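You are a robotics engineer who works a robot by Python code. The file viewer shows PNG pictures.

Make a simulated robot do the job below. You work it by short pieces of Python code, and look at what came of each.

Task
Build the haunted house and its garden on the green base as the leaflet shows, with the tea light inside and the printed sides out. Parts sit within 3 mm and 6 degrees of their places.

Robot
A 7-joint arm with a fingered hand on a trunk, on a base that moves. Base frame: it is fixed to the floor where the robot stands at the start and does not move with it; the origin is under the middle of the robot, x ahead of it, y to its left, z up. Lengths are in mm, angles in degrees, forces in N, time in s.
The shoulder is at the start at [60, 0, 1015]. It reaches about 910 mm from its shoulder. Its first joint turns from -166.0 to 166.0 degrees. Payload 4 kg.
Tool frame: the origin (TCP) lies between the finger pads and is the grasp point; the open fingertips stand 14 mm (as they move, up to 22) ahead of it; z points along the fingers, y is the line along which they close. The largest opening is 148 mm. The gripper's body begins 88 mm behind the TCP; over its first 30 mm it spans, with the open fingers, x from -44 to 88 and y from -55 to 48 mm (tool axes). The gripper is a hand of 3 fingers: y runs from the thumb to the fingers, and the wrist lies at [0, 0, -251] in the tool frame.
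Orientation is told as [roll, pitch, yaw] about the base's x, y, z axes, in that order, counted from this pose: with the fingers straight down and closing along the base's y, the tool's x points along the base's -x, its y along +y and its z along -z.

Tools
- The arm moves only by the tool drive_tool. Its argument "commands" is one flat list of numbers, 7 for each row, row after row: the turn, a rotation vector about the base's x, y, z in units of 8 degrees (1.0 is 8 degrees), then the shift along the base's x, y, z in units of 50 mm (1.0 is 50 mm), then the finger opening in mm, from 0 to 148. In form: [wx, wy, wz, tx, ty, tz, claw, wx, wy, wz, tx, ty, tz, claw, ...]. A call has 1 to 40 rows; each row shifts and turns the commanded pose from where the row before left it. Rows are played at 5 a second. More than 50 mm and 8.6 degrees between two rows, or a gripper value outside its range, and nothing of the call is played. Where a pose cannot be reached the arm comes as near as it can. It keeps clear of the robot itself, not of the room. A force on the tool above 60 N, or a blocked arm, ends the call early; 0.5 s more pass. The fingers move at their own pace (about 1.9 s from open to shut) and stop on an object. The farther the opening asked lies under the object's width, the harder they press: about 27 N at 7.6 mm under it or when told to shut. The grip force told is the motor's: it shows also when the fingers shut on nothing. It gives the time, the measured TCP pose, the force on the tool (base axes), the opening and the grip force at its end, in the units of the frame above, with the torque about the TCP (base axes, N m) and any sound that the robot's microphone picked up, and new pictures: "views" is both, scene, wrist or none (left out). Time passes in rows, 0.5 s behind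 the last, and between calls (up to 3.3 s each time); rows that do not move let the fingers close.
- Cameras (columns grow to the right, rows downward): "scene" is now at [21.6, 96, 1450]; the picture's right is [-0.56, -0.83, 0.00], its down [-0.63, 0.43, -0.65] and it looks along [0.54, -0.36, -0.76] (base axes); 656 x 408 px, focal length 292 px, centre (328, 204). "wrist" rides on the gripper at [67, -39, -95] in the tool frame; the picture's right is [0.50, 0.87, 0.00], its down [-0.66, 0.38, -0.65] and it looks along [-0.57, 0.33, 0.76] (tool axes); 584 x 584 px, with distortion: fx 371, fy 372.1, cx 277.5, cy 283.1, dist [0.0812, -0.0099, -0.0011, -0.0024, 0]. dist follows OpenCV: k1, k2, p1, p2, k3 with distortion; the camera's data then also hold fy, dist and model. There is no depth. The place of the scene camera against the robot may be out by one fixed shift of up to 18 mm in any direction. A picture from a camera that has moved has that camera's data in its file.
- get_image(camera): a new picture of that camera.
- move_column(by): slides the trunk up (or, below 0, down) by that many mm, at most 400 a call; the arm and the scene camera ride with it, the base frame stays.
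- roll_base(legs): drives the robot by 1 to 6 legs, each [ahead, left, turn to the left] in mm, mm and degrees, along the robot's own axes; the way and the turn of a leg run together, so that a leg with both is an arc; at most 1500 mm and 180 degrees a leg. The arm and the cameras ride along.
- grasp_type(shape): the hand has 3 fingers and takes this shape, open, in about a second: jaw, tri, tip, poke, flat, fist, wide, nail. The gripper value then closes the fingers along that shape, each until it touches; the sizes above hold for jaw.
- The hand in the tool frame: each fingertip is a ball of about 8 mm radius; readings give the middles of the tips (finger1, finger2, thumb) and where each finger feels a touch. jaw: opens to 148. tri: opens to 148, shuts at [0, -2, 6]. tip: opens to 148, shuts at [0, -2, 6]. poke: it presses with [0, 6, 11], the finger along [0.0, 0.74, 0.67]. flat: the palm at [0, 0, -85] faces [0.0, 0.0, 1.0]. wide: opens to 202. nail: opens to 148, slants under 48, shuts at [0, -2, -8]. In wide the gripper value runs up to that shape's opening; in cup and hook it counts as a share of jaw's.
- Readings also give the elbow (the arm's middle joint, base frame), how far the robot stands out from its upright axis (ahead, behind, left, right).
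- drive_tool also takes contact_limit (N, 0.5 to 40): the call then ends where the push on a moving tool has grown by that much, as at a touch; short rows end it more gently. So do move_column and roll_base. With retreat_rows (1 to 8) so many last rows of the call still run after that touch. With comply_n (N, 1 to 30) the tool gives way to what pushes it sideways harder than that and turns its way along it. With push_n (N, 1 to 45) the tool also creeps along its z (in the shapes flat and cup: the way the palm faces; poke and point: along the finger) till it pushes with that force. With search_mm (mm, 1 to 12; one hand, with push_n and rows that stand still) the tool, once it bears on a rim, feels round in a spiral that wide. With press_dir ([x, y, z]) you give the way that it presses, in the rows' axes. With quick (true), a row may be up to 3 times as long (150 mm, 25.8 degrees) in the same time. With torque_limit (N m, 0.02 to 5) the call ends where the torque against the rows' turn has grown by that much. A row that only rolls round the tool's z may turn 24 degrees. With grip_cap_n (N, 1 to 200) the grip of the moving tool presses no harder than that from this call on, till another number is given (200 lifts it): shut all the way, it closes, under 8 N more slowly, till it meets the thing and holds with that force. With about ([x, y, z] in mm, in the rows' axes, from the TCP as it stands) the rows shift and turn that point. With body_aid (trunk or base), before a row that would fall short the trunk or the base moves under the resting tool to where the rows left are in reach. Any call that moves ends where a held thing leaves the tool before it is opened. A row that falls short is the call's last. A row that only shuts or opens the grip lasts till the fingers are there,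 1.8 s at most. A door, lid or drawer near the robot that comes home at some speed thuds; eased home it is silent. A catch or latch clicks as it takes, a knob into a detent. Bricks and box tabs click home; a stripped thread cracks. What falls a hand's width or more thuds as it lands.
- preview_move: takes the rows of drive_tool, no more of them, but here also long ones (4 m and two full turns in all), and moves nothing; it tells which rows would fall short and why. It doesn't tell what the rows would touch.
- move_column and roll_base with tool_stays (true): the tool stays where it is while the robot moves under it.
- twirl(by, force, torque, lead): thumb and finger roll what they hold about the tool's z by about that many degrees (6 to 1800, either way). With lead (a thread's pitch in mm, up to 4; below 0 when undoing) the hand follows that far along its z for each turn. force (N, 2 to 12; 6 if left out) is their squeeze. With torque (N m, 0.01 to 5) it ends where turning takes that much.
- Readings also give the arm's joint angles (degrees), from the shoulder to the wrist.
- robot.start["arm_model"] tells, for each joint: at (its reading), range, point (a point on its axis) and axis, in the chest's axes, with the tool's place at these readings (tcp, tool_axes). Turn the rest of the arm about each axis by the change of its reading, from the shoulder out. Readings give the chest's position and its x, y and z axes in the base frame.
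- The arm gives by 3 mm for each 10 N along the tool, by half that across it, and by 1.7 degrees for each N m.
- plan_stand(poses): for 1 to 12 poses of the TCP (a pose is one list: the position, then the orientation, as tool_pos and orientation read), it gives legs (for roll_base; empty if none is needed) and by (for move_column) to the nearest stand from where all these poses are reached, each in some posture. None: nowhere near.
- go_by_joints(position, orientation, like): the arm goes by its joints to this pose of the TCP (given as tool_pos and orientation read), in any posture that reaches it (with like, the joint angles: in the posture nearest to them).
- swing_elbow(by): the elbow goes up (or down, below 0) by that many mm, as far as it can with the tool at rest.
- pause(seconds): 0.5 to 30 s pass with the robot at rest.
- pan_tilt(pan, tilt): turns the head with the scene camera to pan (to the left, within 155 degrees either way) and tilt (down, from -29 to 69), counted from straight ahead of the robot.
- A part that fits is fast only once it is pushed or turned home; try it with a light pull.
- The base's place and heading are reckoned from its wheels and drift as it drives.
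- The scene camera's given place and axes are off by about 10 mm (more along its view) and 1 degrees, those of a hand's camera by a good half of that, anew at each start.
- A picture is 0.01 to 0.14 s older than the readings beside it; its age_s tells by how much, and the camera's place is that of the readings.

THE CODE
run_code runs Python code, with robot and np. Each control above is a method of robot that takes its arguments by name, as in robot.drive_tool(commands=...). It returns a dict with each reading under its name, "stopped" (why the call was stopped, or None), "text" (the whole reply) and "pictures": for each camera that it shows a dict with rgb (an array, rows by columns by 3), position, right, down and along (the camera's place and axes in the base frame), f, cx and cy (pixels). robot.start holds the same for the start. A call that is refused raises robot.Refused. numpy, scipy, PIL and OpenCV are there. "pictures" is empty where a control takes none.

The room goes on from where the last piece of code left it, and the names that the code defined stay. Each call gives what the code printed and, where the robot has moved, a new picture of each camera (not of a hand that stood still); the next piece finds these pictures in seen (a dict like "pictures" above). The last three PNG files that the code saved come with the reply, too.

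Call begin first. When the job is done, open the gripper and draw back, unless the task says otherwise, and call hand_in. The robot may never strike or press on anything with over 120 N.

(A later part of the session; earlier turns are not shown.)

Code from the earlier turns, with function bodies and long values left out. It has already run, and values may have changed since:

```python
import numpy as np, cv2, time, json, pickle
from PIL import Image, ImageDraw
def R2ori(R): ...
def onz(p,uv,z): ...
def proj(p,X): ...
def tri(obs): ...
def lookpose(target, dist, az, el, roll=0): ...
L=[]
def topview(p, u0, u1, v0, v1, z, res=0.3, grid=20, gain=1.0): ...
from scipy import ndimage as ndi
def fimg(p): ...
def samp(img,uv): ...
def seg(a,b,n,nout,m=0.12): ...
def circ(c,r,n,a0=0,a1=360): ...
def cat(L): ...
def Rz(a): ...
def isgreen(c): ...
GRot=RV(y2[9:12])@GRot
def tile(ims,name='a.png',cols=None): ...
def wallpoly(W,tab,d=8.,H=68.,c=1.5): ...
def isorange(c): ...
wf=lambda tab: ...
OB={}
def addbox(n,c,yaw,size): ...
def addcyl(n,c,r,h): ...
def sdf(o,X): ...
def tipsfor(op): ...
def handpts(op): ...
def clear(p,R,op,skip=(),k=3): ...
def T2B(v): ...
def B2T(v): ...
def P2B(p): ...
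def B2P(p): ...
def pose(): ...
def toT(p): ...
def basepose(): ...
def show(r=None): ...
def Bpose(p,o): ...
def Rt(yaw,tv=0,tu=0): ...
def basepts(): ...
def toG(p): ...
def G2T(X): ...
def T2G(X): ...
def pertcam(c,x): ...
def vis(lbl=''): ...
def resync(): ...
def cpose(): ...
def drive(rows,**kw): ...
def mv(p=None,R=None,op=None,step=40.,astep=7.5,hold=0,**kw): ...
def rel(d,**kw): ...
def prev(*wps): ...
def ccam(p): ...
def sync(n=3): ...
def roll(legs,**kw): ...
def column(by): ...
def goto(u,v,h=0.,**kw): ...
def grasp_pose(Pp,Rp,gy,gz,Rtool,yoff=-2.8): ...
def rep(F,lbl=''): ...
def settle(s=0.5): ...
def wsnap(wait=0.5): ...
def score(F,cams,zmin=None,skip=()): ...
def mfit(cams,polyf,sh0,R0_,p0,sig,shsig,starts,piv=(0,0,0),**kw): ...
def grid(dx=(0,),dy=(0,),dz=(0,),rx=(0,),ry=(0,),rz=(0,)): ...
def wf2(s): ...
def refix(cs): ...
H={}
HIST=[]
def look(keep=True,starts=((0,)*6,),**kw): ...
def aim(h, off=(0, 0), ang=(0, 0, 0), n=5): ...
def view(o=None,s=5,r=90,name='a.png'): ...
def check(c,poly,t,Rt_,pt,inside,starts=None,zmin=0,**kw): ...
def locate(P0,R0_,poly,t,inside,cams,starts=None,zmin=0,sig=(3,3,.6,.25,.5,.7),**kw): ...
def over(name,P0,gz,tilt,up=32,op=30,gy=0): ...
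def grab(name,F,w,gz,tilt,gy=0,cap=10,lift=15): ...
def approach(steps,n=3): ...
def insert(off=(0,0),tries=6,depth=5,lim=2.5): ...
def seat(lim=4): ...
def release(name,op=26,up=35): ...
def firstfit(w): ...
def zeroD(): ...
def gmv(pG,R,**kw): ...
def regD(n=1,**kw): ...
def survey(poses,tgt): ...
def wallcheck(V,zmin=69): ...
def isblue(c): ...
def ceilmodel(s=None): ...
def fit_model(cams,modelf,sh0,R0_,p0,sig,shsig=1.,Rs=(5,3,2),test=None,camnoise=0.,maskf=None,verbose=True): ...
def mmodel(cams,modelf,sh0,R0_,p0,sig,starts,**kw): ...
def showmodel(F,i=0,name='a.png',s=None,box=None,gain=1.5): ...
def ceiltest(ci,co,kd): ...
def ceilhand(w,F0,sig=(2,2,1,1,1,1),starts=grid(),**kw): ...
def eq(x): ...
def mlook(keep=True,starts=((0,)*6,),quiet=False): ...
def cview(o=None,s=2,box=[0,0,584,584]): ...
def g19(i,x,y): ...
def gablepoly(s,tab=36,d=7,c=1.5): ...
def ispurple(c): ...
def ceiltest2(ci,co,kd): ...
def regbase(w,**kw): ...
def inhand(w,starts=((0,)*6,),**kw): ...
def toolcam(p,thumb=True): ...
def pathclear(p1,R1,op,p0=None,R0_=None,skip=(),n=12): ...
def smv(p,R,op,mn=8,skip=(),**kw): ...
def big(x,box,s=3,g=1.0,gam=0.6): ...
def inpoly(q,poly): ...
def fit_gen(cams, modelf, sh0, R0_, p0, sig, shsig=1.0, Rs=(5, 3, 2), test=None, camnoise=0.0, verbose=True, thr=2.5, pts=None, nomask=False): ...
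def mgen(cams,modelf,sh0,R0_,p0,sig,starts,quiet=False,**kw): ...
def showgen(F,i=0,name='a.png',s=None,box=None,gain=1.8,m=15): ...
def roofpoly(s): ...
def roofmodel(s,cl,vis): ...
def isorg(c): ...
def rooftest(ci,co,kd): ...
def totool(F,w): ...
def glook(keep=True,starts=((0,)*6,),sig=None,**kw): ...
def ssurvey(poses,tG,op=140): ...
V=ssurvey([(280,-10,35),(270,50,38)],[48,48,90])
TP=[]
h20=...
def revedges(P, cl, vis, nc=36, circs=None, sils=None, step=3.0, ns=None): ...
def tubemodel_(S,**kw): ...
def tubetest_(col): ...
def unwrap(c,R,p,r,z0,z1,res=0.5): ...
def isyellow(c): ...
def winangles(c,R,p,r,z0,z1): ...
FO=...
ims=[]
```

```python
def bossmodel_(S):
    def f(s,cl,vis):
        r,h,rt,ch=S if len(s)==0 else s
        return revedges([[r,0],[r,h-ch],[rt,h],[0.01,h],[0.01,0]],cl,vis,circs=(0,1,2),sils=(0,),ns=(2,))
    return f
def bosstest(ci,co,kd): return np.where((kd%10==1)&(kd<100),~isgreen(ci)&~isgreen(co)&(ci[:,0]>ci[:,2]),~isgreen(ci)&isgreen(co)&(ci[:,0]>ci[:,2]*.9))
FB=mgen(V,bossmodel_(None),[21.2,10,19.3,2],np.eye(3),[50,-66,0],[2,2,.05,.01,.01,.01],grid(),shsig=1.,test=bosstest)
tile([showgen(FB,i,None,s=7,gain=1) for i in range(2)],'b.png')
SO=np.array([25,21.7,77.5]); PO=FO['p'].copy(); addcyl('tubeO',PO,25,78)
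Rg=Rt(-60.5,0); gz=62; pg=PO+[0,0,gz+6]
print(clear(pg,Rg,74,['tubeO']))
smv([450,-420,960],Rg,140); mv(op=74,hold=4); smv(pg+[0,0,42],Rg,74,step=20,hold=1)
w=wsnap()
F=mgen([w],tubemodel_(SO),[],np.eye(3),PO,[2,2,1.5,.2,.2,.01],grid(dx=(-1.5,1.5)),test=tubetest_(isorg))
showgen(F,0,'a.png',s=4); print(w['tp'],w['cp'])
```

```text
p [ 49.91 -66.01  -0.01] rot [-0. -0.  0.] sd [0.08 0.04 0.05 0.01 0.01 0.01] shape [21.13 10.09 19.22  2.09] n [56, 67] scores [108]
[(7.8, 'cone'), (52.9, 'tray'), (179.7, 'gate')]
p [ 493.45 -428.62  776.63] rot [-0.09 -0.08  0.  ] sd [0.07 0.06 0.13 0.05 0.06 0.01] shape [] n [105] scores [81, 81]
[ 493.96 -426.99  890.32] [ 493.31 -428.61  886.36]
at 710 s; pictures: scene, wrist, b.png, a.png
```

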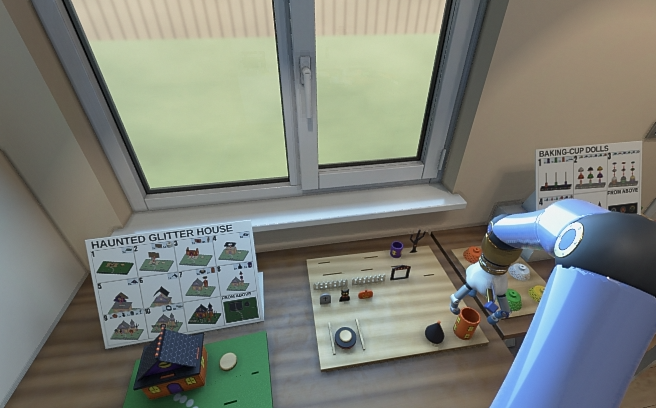

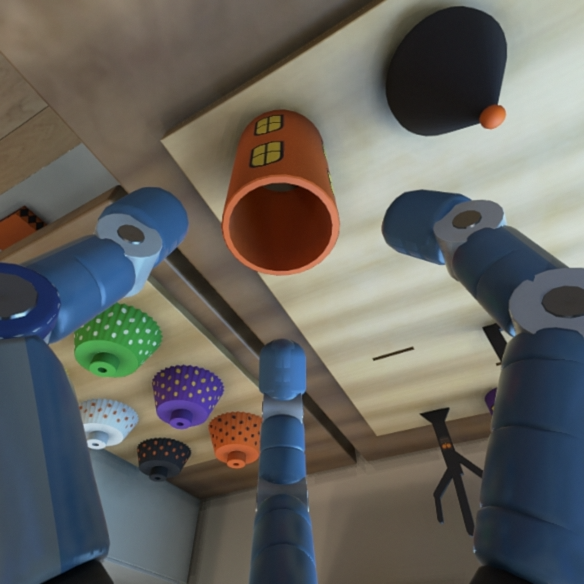

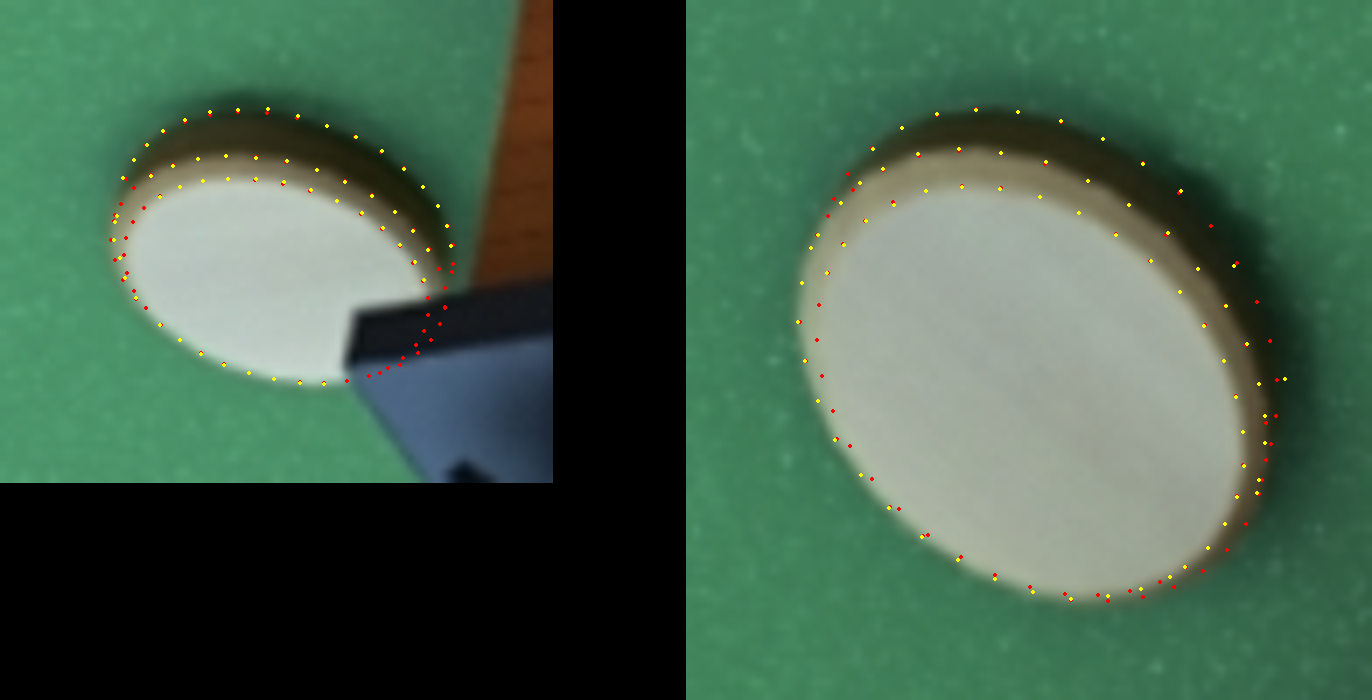

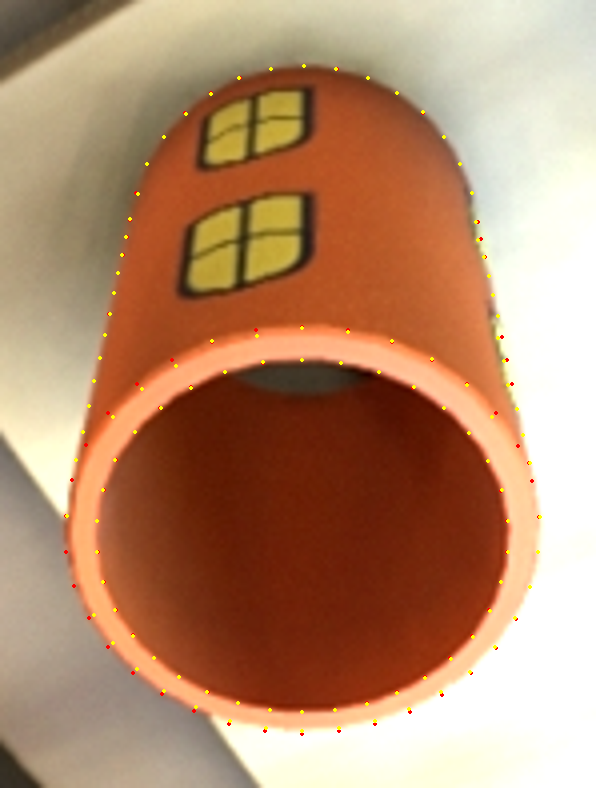

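```python
def orgblob(c,uv,r=14):
    im=fimg(c); x0,y0=int(uv[0]-r),int(uv[1]-r); m=isorg(im[y0:y0+2*r+1,x0:x0+2*r+1]); m=ndi.binary_fill_holes(m); lab,n=ndi.label(m); k=lab[r,r] or np.bincount(lab.ravel())[1:].argmax()+1
    yy,xx=np.where(lab==k); return np.array([xx.mean()+x0,yy.mean()+y0]),np.sqrt(len(xx)/np.pi)
un=lambda X,Y:(450-(X+.5)/3-.5,450-(Y+.5)/3-.5)
obs=[(TP[0],orgblob(TP[0],un(432,646),9)[0]),(TP[1],orgblob(TP[1],un(239,521),9)[0]),(TP[2],orgblob(TP[2],un(238,384),9)[0]),(w,orgblob(w,(492,116),16)[0])]
Xb=tri(obs); print(Xb)
Xb=np.array(Xb[0] if isinstance(Xb,tuple) else Xb)
def conemodel_(S):
    def f(s,cl,vis):
        r,z0,z1,rt,zt,zb,rb=S if len(s)==0 else s
        X,T_,N,kd,v=revedges([[r,z0],[r,z1],[rt,zt],[0.01,zt],[0.01,z0]],cl,vis,circs=(0,1),sils=(0,1),ns=(3,12))
        c=np.array([0,0,zb]); e=(cl-c)/np.linalg.norm(cl-c); e1=np.cross(e,[0.01,0,1]); e1/=np.linalg.norm(e1); e2=np.cross(e,e1); t=np.linspace(0,2*np.pi,16,endpoint=False)[:,None]; Nn=np.cos(t)*e1+np.sin(t)*e2
        return np.r_[X,c+rb*Nn],np.r_[T_,np.cross(e,Nn)],np.r_[N,Nn],np.r_[kd,np.full(16,200)],(np.r_[v,np.ones(16,bool)] if vis else None)
    return f
def conetest(ci,co,kd): return np.where(kd==200,isorg(ci)&~isorg(co),(kd%10!=1)|(kd>=100))&((kd==200)|((ci.sum(1)<co.sum(1)*0.8)&(ci[:,0]<ci[:,2]*1.25)&~isorg(co)))
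FK=mgen(TP+[w],conemodel_(None),[24,6,12,2,Xb[2]-779,Xb[2]-776.4,4],np.eye(3),[Xb[0],Xb[1],776.4],[2,2,.01,.1,.1,.01],grid(),shsig=[3,5,5,.01,4,2,1],test=conetest,camnoise=0.5,Rs=(8,5,3,2,2))
tile([showgen(FK,i,None,s=4,gain=2.2) for i in range(4)],'a.png')
```

```text
(array([ 495.28, -342.6 ,  844.59]), [0.39, 0.89, 0.37, 0.35])
p [ 495.38 -342.43  776.4 ] rot [-0.01  0.01 -0.  ] sd [0.35 0.26 0.01 0.04 0.05 0.01] shape [24.84  7.37 16.33  2.   65.96 68.45  3.82] n [68, 65, 61, 63] scores [246]
at 710 s; pictures: none, as the robot has not moved
```

View a.png

```text
The path a.png is not an absolute path, it should start with `/`. Maybe you meant /a.png?
```

```python
import os; print(os.getcwd())
im=tile([showgen(FK,i,None,s=4,gain=2.2) for i in range(4)],'k.png')
PK=FK['p'].copy(); SK=FK['sh'].copy()
addcyl('cone',PK,25,25); addcyl('cone2',PK,20,42); addcyl('cone3',PK,12,73)
print(clear(pg,Rg,74,['tubeO']))
```

```text
/workdir/runs/start0
[(17.1, 'cone3'), (21.1, 'cone2'), (32.4, 'cone')]
at 710 s; pictures: none, as the robot has not moved
```

```python
im=tile([showgen(FK,i,None,s=4,gain=2.2) for i in range(4)],'k.png',cols=2)
pg=F['p']+[0,0,gz+6]+(w['cp']-w['tp'])
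mv([pg[0],pg[1],cpose()[0][2]],step=5); r=mv(pg,step=6,contact_limit=3,hold=1); show()
w=wsnap(); F=mgen([w],tubemodel_(SO),[],np.eye(3),F['p'],[2,2,1.5,.2,.2,.01],grid(dx=(-1.5,1.5)),test=tubetest_(isorg)); Rh0,ph0=totool(F,w); print(ph0)
if not r['stopped']:
    r=rel([0,0,0],op=30,hold=3,grip_cap_n=12); show()
    r=rel([0,0,15],step=2,contact_limit=6,hold=1); show()
    w=wsnap(); tc=toolcam(w)
    F=mgen([tc],tubemodel_(SO),[],Rh0,ph0,[2,2,2,2,2,.01],grid(dx=(-2,0,2),dy=(-2,0,2)),test=tubetest_(isorg)); showgen(F,0,'a.png',s=3)
```

```text
pose off by 4.9 mm 0.3 deg
t 712.8 pos [ 494.34 -428.93  845.1 ] ori [ -0.3    0.1  -60.49] F [ 0.09 -0.72 -0.5 ] Tq [0.01 0.02 0.  ] open 74.2 grip 0.0 stop None q [53.1, 42.1, 18.3, 96.6, -17.8, 44.5, -55.8]
p [ 494.64 -428.03  776.36] rot [-0.11 -0.19  0.  ] sd [0.06 0.06 0.09 0.05 0.05 0.01] shape [] n [95] scores [75, 27]
[ 0.68  0.14 68.59]
pose off by 4.8 mm 0.4 deg
t 715.1 pos [ 494.39 -428.8   845.  ] ori [ -0.3    0.2  -60.49] F [ 0.    0.15 -0.16] Tq [ 0.04  0.02 -0.01] open 45.6 grip 11.9 stop None q [53.1, 42.1, 18.3, 96.6, -17.8, 44.5, -55.8] ('touch', [[22.6, 11.3, 4.7], [-21.2, 11.0, 5.0], [0.2, -24.0, 5.7]])
t 717.1 pos [ 493.71 -428.98  858.5 ] ori [ -0.3    0.1  -60.49] F [-0.32 -0.79 -0.3 ] Tq [-0.01 -0.01 -0.02] open 45.6 grip 12.3 stop None q [53.3, 40.6, 18.7, 96.5, -17.2, 46.0, -56.1] ('touch', [[22.1, 11.8, 4.7], [-20.4, 12.1, 5.1], [0.7, -22.9, 5.1]])
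p [-0.64  0.79 67.48] rot [179.34   0.55 119.48] sd [0.06 0.06 0.1  0.05 0.05 0.01] shape [] n [80] scores [63, 63, 63, 59, 39]
at 718 s; pictures: scene, wrist, k.png, a.png
```

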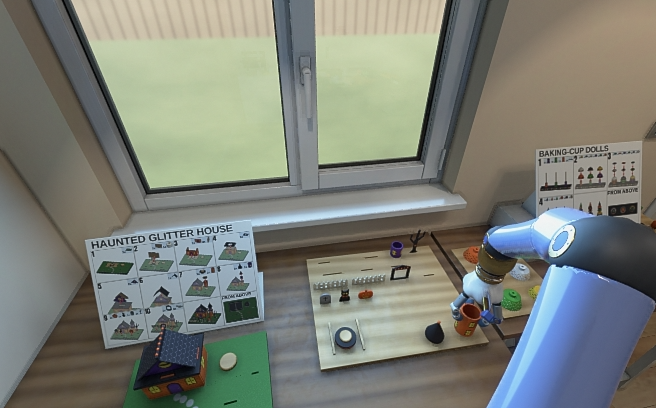

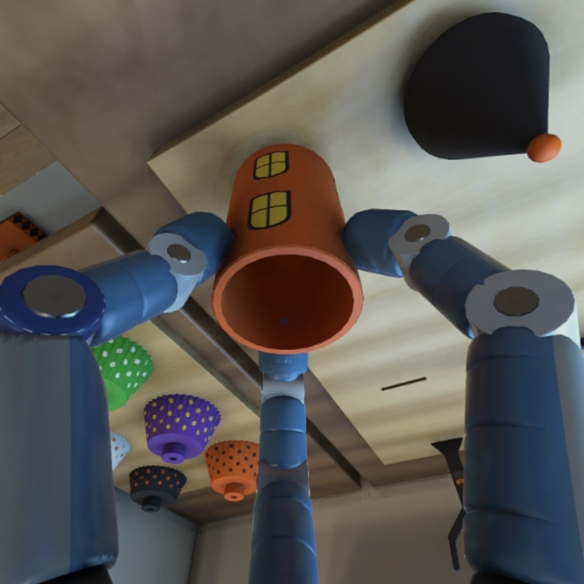

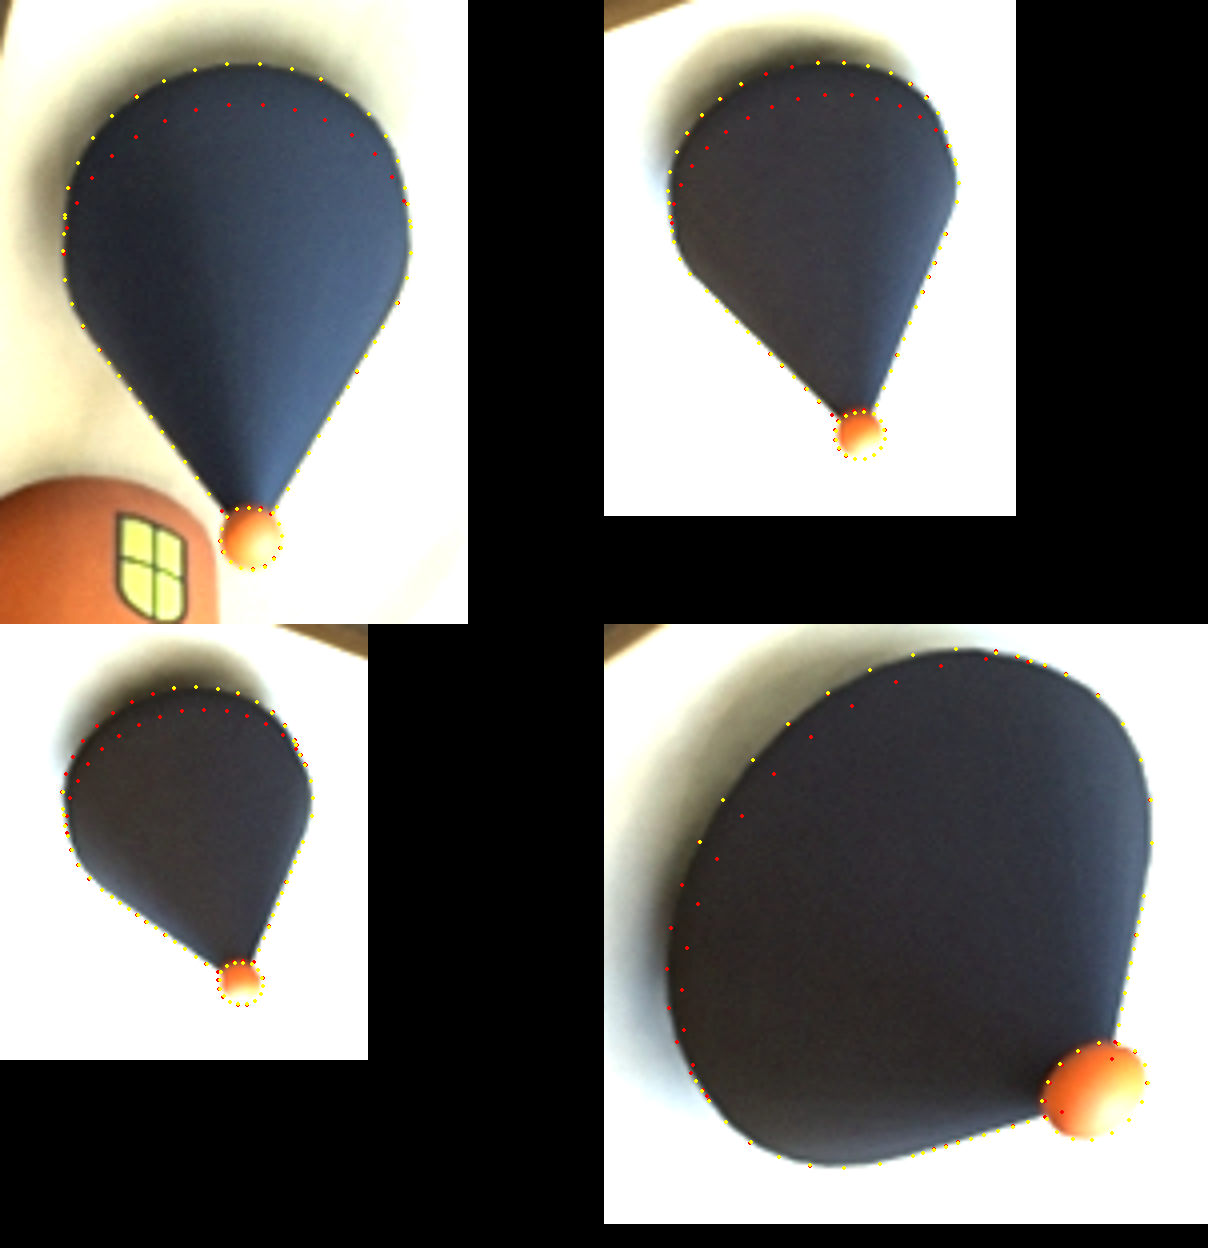

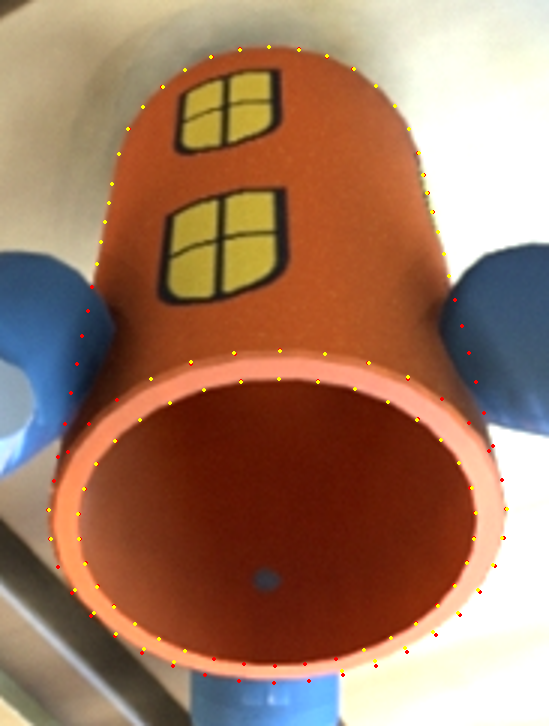

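```python
a,_=winangles(tc,F['R'],F['p'],25,2,75); print(a)
wa=max(a,key=lambda x:x[2])[0]
Rh=F['R']@Rz(wa-45+0.5)   # windows now at 45+k*90
# pick the quarter turn that gives tool yaw nearest 3 deg
best=None
for k_ in range(4):
    Rk=Rh@Rz(90*k_); yw=R2ori(GRot@Rk.T)[2]
    if best is None or abs(yw-3)<best[0]: best=(abs(yw-3),Rk,yw)
print('tool yaw',best[2])
H.clear(); H.update(R=best[1],p=F['p'],model=tubemodel_(SO),test=tubetest_(isorg),d=0.,Rt=np.eye(3),pt=np.array([49.95,-66,0.]),sig=[1,1,.7,.7,.7,.01]); HIST.clear(); OB.pop('tubeO')
Rd=GRot@H['R'].T; pd=G2T(H['pt'])-Rd@H['p']; print(pd,clear(pd,Rd,70),clear(pd,Rd,60))
p=cpose()[0]; mv([p[0],p[1],965],step=15); mv([500,-100,965],Rt(-30,0),step=30)
smv([pd[0],pd[1]-15,965],Rd,30,step=30); smv(pd+[0,0,60],Rd,30,step=15,hold=1)
o=glook(coarse=4)
Fb=mgen([o['c']],bossmodel_([21.15,10.05,19.2,2.05]),[],np.eye(3),[49.95,-66,0],[2,2,.3,.01,.01,.01],grid(),test=bosstest)
showgen(Fb,0,'a.png',s=6,gain=1.2,m=40)
```

```text
[(np.float64(164.0), 29, 0.42)]
tool yaw 3.2038820797209726
[529.87 203.37 846.86] [(14.8, 'hceil'), (18.1, 'hroof1'), (21.9, 'hfront')] [(16.5, 'hceil'), (18.3, 'hroof1'), (23.4, 'hback')]
pos [ 1.94  1.77 63.58] ang [ 0.51  0.73 -0.07] D [2.29 1.41 3.42] hand [-0.37  1.05 67.33] [-179.41    0.24  179.98] sc 55 nb 99 sd [0.44 0.36 0.18] F [-0.15 -0.02 -0.19]
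p [ 49.91 -66.3    0.1 ] rot [ 0. -0. -0.] sd [0.08 0.07 0.28 0.01 0.01 0.01] shape [] n [53] scores [40]
at 727 s; pictures: scene, wrist, a.png
```

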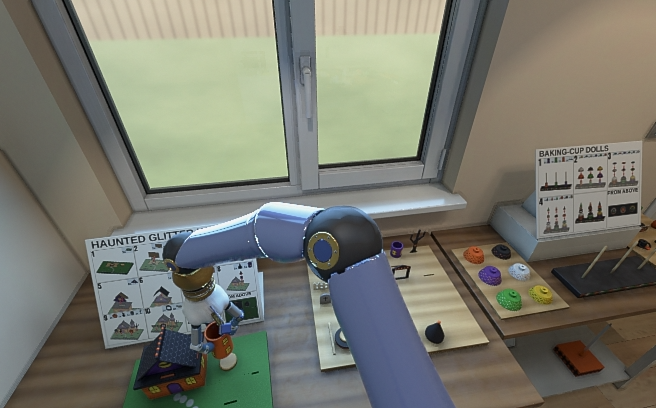

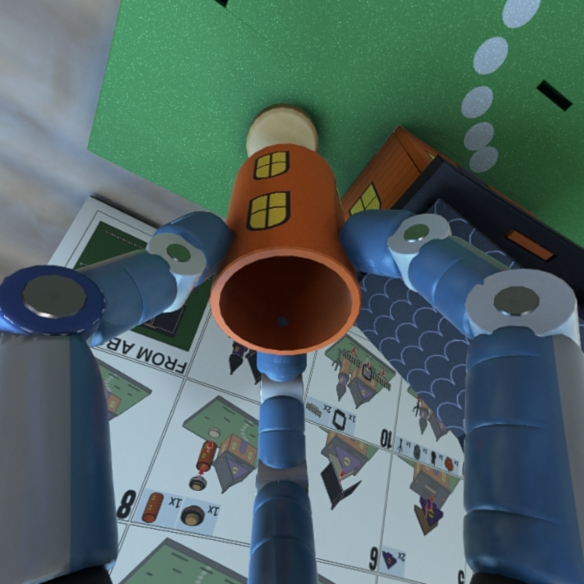

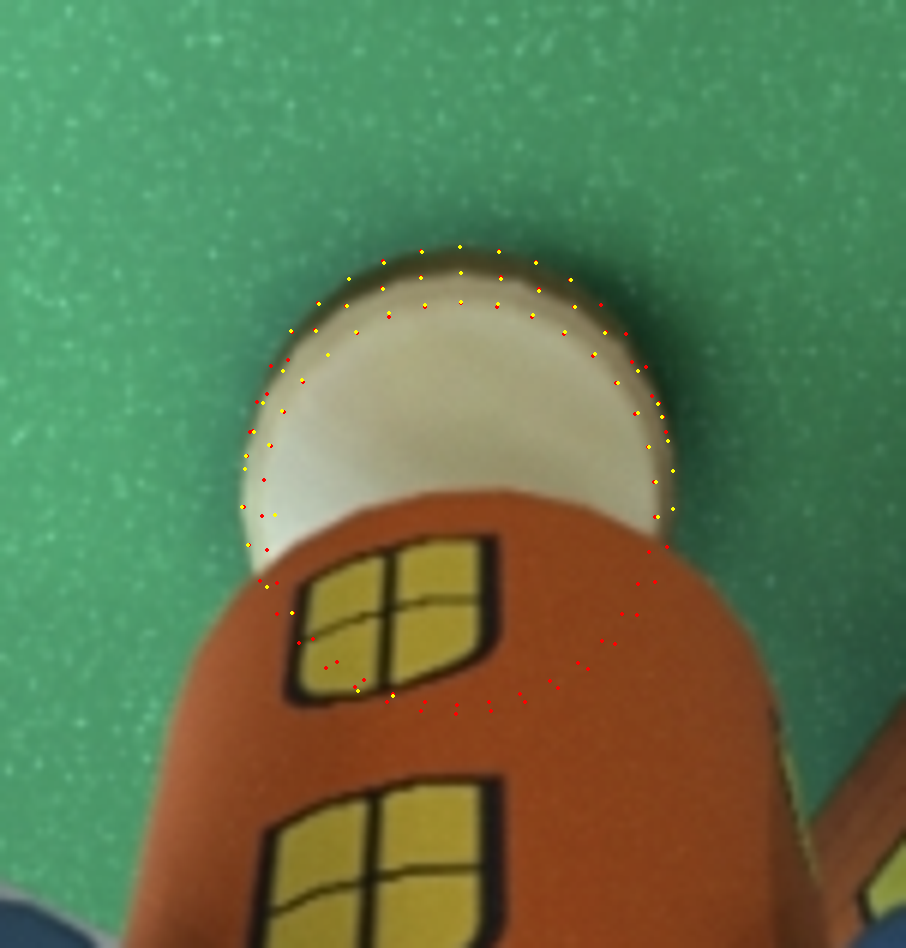

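```python
for h in (35,20,13):
    r=mv(*aim(h,n=3),step=8,hold=1,contact_limit=2.5); o=glook()
    if r['stopped']: break
showgen(o['F'],0,'a.png',s=3)
```

```text
pos [ 0.02 -0.04 34.58] ang [-0.2   0.   -0.06] D [2.34 1.6  2.97] hand [-0.32  1.07 67.29] [-179.4     0.22  179.98] sc 50 nb 80 sd [0.33 0.33 0.14] F [-0.06  0.26 -0.39]
pose off by 4.5 mm 0.4 deg
pos [ 0.08 -0.38 19.83] ang [-0.28  0.06 -0.08] D [2.5  1.44 2.99] hand [-0.21  1.04 67.26] [-179.42    0.15  179.98] sc 53 nb 77 sd [0.31 0.27 0.12] F [-0.32  0.25 -0.2 ]
pos [ 0.35 -1.01 12.93] ang [-0.23  0.09 -0.08] D [2.77 0.69 3.04] hand [-0.28  1.13 67.24] [-179.39    0.15  179.98] sc 49 nb 60 sd [0.32 0.34 0.14] F [-0.1  -0.21 -0.53]
at 732 s; pictures: scene, wrist, a.png
```

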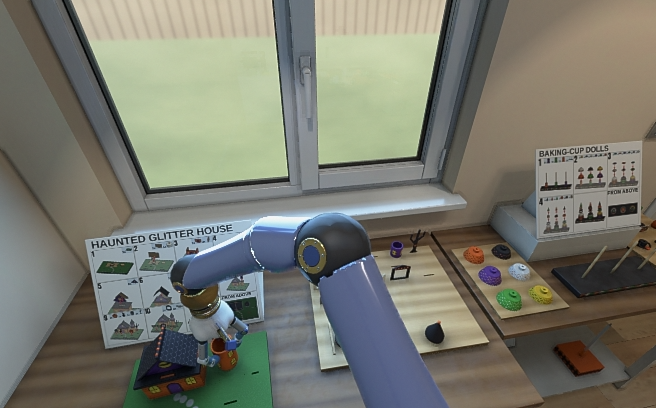

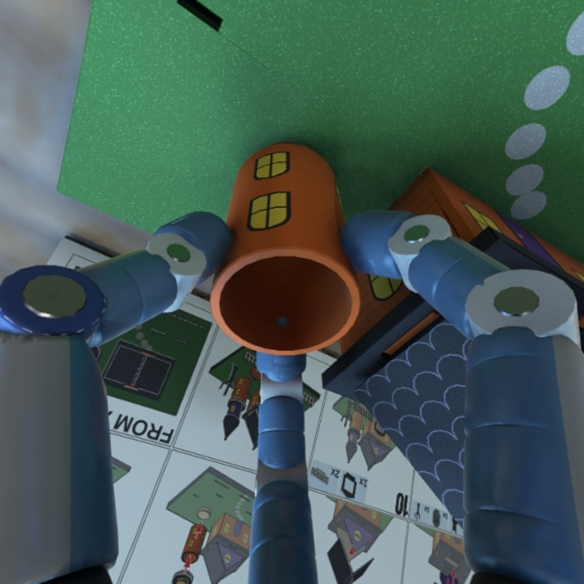

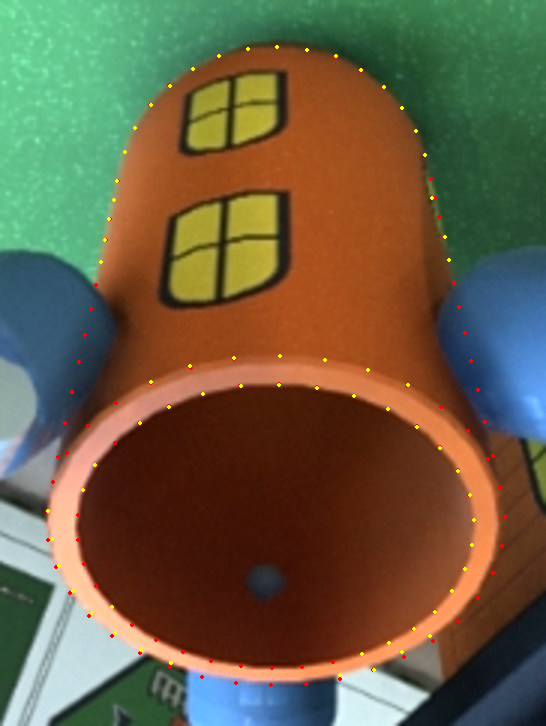

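```python
p,R=aim(-2,n=3); p0=cpose()[0]; mv([p[0],p[1],p0[2]],step=3)
r=mv(p,step=1,contact_limit=3); show(); o=glook(keep=False)
```

```text
t 736.1 pos [528.06 205.15 846.6 ] ori [-0.8   0.3   3.31] F [ 0.39 -0.92  0.8 ] Tq [-0.04 -0.01  0.  ] open 45.7 grip 11.7 stop stopped in row 15: the force on the tool changed by as much as was asked; the commanded pose now lies on the row's line, as far along as the tool got q [-13.3, 50.6, 37.5, 88.5, -36.0, 54.1, -30.6] ('touch', [[22.4, 12.0, 4.6], [-20.8, 12.4, 4.8], [-0.6, -24.3, 4.4]])
pos [-0.05  0.35  1.16] ang [ 0.05 -0.28 -0.07] D [2.36 1.66 1.01] hand [-0.47  1.27 67.05] [-179.17    0.49  179.98] sc 54 nb 66 sd [0.33 0.27 0.13] F [-0.21 -0.25  1.33]
at 737 s; pictures: scene, wrist
```

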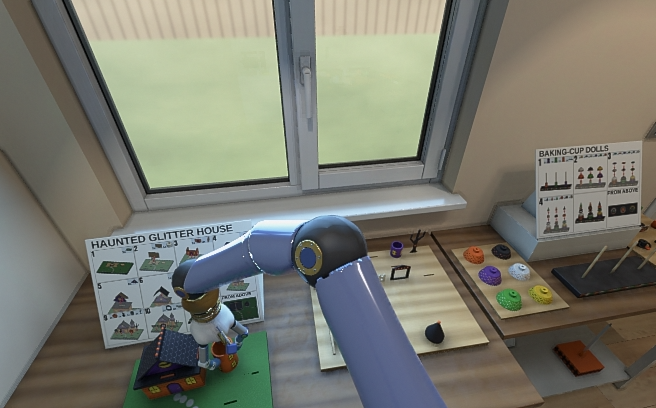

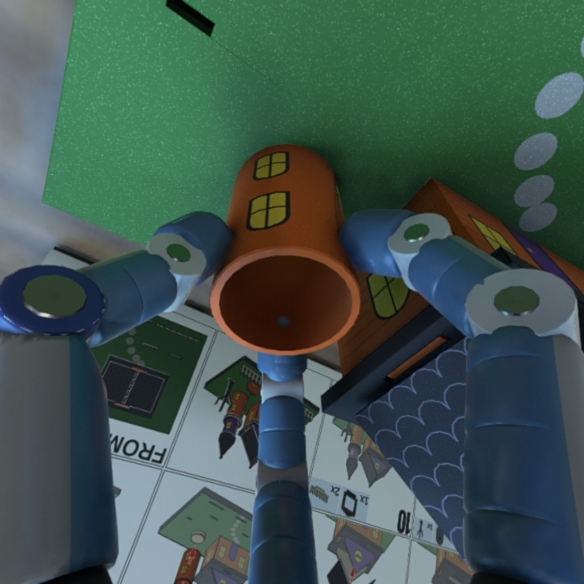

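```python
r=rel([0,0,0],op=64,hold=3); rel([0,0,45],step=8,hold=1); 
w=wsnap(); c=regbase(w)
F=mgen([c],tubemodel_(SO),[],np.eye(3),[50,-66,0],[2,2,2,1,1,.01],grid(dx=(-1,1)),test=tubetest_(isorg)); print(winangles(c,F['R'],F['p'],25,2,75)[0])
showgen(F,0,'a.png',s=4); addcyl('tubeO',G2T([50,-66,0]),25,78)
```

```text
reg [ 0.25 -0.51  0.13 -0.05 -0.16 -0.05] sd [0.35 0.35 0.15 0.08 0.09 0.02] n [21, 62, 0, 14] med 0.11
p [ 49.88 -65.63   1.24] rot [ 0.02 -0.22 -0.  ] sd [0.08 0.07 0.14 0.06 0.06 0.01] shape [] n [99] scores [74, 74]
[(np.float64(225.3), 30, 0.32)]
at 740 s; pictures: scene, wrist, a.png
```

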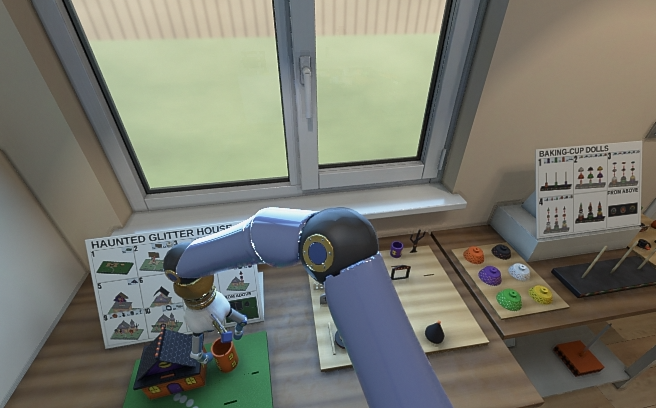

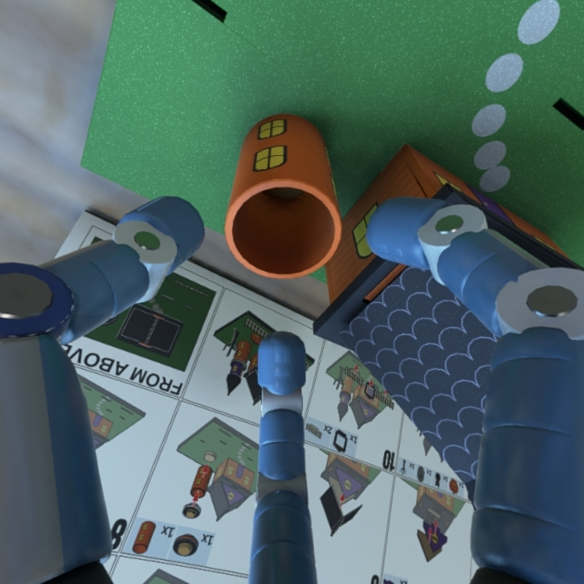

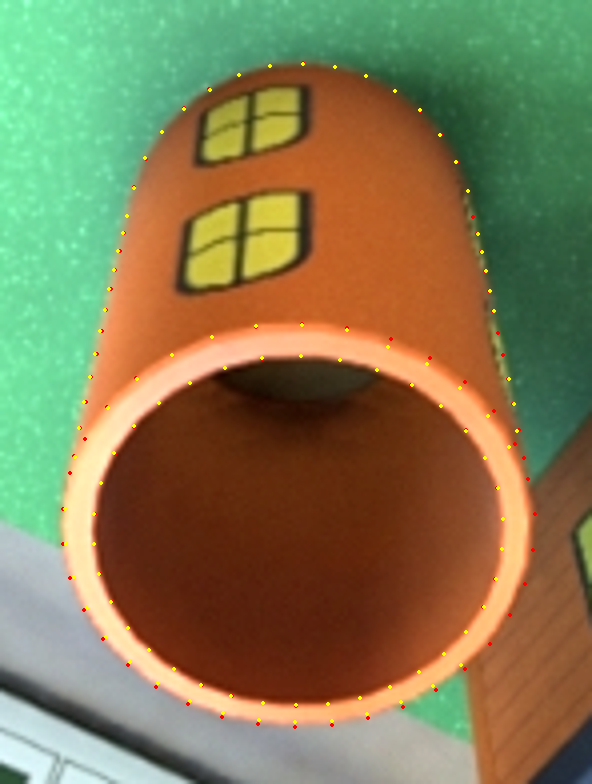

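```python
rel([-30,-40,40]); mv(op=140,hold=4)
V=ssurvey([(250,70,25),(250,10,25)],[50,-66,45])
F=mgen(V,tubemodel_(None),SO,np.eye(3),[50,-66,0],[2,2,2,1,1,.01],grid(dx=(-1,1)),test=tubetest_(isorg))
tile([showgen(F,i,None,s=5,m=25,gain=1.3) for i in range(2)],'a.png')
```

```text
reg [ 1.52  0.17 -0.27 -0.02 -0.08  0.06] sd [0.13 0.08 0.12 0.02 0.04 0.01] n [158, 71, 0, 78] med 0.07
reg [ 0.47 -0.29 -0.09 -0.02 -0.01  0.03] sd [0.11 0.21 0.15 0.04 0.05 0.03] n [62, 79, 0, 35] med 0.09
p [ 49.76 -65.58   1.01] rot [0.3  0.09 0.  ] sd [0.1  0.1  0.1  0.1  0.09 0.01] shape [25.   21.38 77.05] n [87, 44] scores [103, 102]
at 748 s; pictures: scene, wrist, a.png
```

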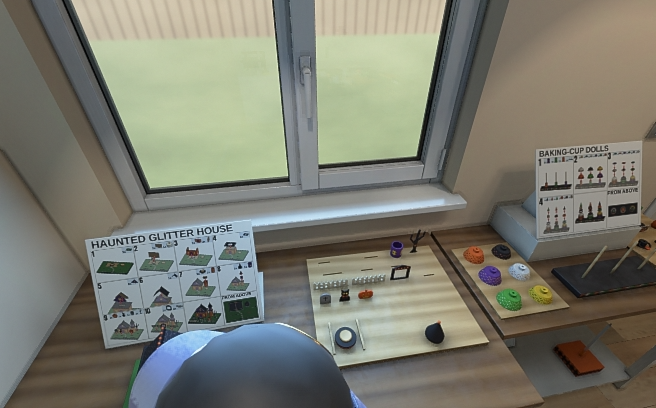

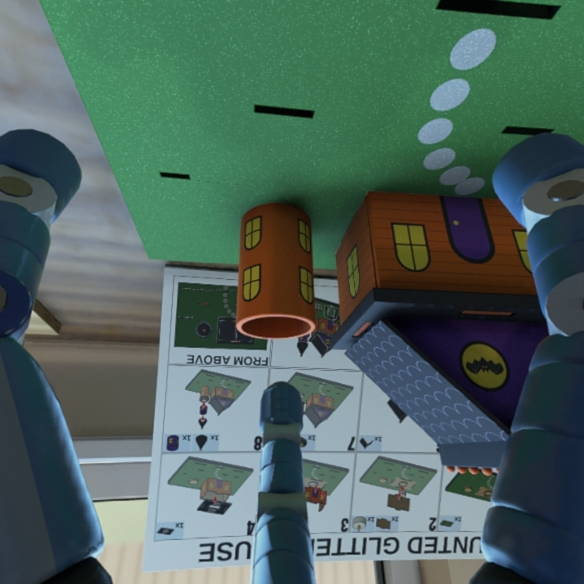

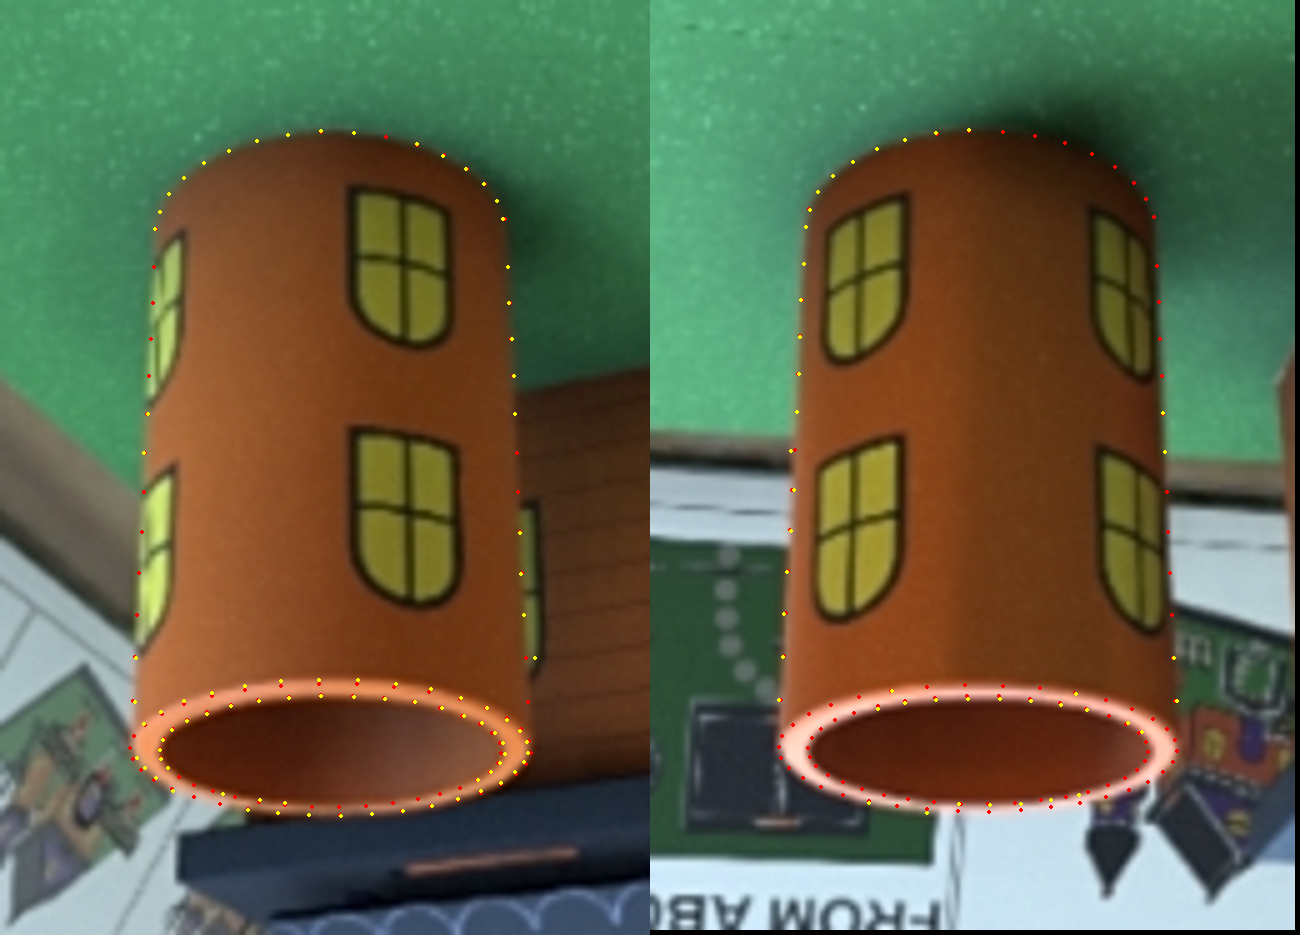

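```python
p,R=cpose(); print(p)
smv([400,100,960],Rt(-60,0),140)
CPp=[]
for tg,dist,az,el in [([536,-103,790],220,-60,28),([536,-103,790],200,-20,60),([536,-103,790],220,35,35)]:
    p,R=lookpose(np.array(tg,float),dist,az,el); print(p,prev((p,R)),clear(p,R,140))
    smv(p,R,140); CPp.append(wsnap())
tile([big(x,(190,200,370,370),4,gam=.7) for x in CPp],'a.png',cols=2)
```

```text
[423.   187.58 876.16]
[498.83 -33.9  833.27] every row is in reach [(47.6, 'cap'), (53.9, 'tray'), (66.8, 'rail1')]
[505.25 -89.29 850.94] every row is in reach [(24.7, 'cap'), (44.1, 'tray'), (44.8, 'rail2')]
[ 475.2  -142.69  842.51] every row is in reach [(41.5, 'tray'), (47.5, 'cap'), (66.5, 'rail1')]
at 757 s; pictures: scene, wrist, a.png
```

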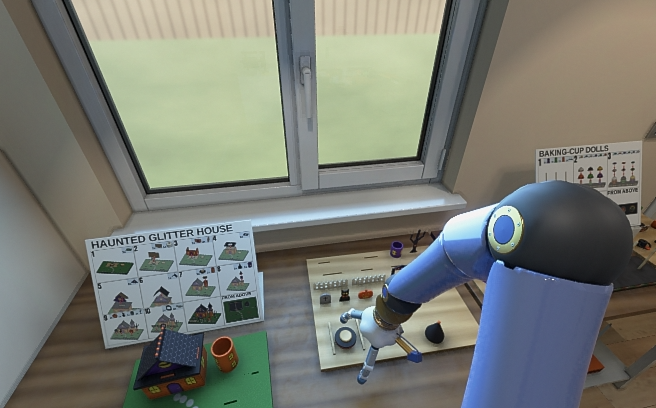

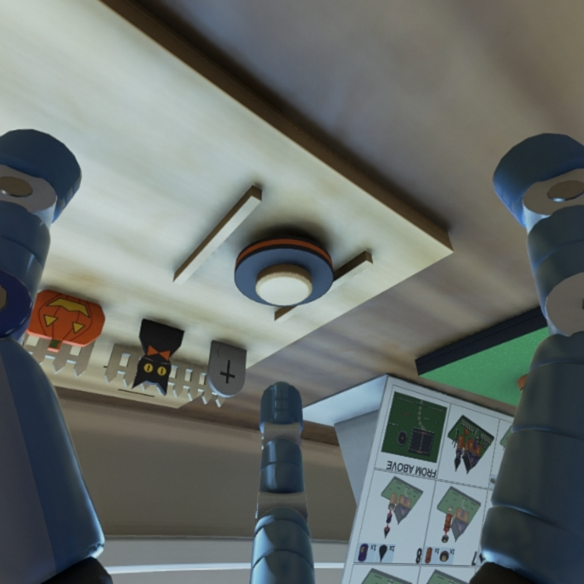

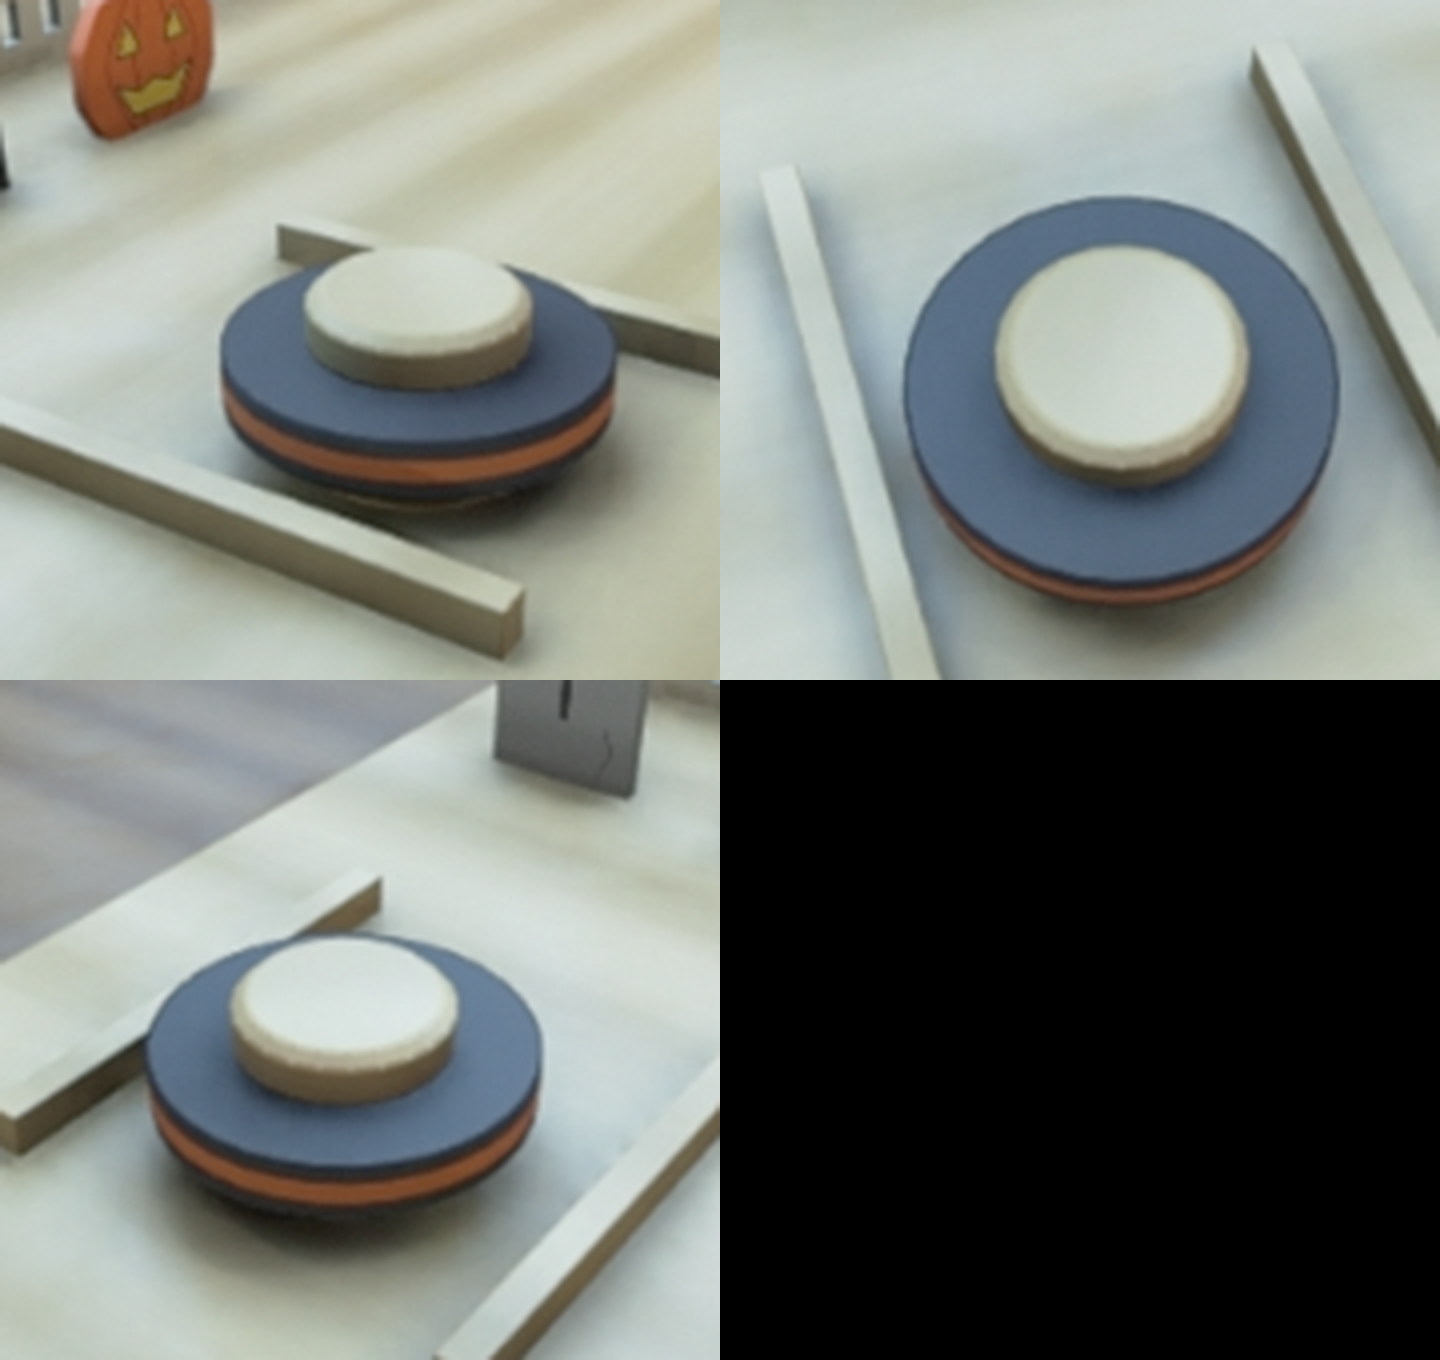

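```python
def capmodel_(S,full=False):
    def f(s,cl,vis):
        r,z0,z1,rb,z2,rt,z3=(S if len(s)==0 else s)[:7]
        return revedges([[21.2,0],[21.2,z0],[r,z0],[r,z1],[rb,z1],[rb,z2],[rt,z3],[0.01,z3],[0.01,0]],cl,vis,circs=(2,3,4,5,6),sils=(2,4),ns=(2,2))
    return f
isbl=lambda c:(c[...,2]>c[...,0]*1.08)
def captest(ci,co,kd):
    v=kd//10; s0=ci.sum(1); s1=co.sum(1)
    return np.select([kd==20,kd==30,kd==31,(v==4)&(kd<100),(kd==50)|(kd==60)|(kd==104),(kd==51)|(kd==61),kd==102],[s0<s1*0.85,isbl(ci)&(abs(s0-s1)>15),isbl(ci),~isbl(ci)|~isbl(co),~isbl(ci)&isbl(co),~isbl(ci)&~isbl(co),s0<s1],False)
FC2=mgen(CPp,capmodel_(None),[29,8,17,15.7,23.5,14,25],np.eye(3),[536,-103,775.8],[3,3,.01,.1,.1,.01],grid(dx=(-2,0,2),dy=(-2,0,2)),shsig=2,test=captest,camnoise=0.5,Rs=(6,4,2,2))
tile([showgen(FC2,i,None,s=5,gain=1.3) for i in range(3)],'a.png',cols=2)
un=lambda X,Y:(370-(X+.5)/4-.5,370-(Y+.5)/4-.5)
cs_=FC2['cams']
# rail corners: near rail (left) far end and front end
print('rail1 far top right',tri([(cs_[1],un(795-720,165)),(cs_[2],un(380,876-680))]),'bottom',onz(cs_[2],un(381,908-680),775.8))
print('rail1 front top',onz(cs_[0],un(504,612),783.8),'bottom',onz(cs_[0],un(504,658),775.8), onz(cs_[0],un(523,588),783.8),onz(cs_[0],un(523,634),775.8))
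print('rail2 far top left',tri([(cs_[0],un(277,226)),(cs_[1],un(1253-720,47))]),onz(cs_[0],un(279,258),775.8))
topview(cs_[1],470,610,-170,-40,783.8,res=0.2,grid=10).save('b.png')
```

```text
p [ 532.08 -102.52  775.8 ] rot [-0.01  0.08 -0.  ] sd [0.38 0.31 0.01 0.07 0.07 0.01] shape [28.87  7.26 16.52 16.28 22.45 14.46 24.33] n [102, 118, 111] scores [283, 214, 214, 214, 213]
rail1 far top right (array([587.57, -70.82, 782.93]), [0.06, 0.06]) bottom [588.18 -70.78 775.8 ]
rail1 front top [497.98 -61.08 783.8 ] bottom [498.32 -62.52 775.8 ] [497.97 -66.36 783.8 ] [498.22 -67.75 775.8 ]
rail2 far top left (array([ 585.14, -145.39,  782.38]), [0.24, 0.24]) [ 584.64 -145.34  775.8 ]
at 757 s; pictures: a.png, b.png
```

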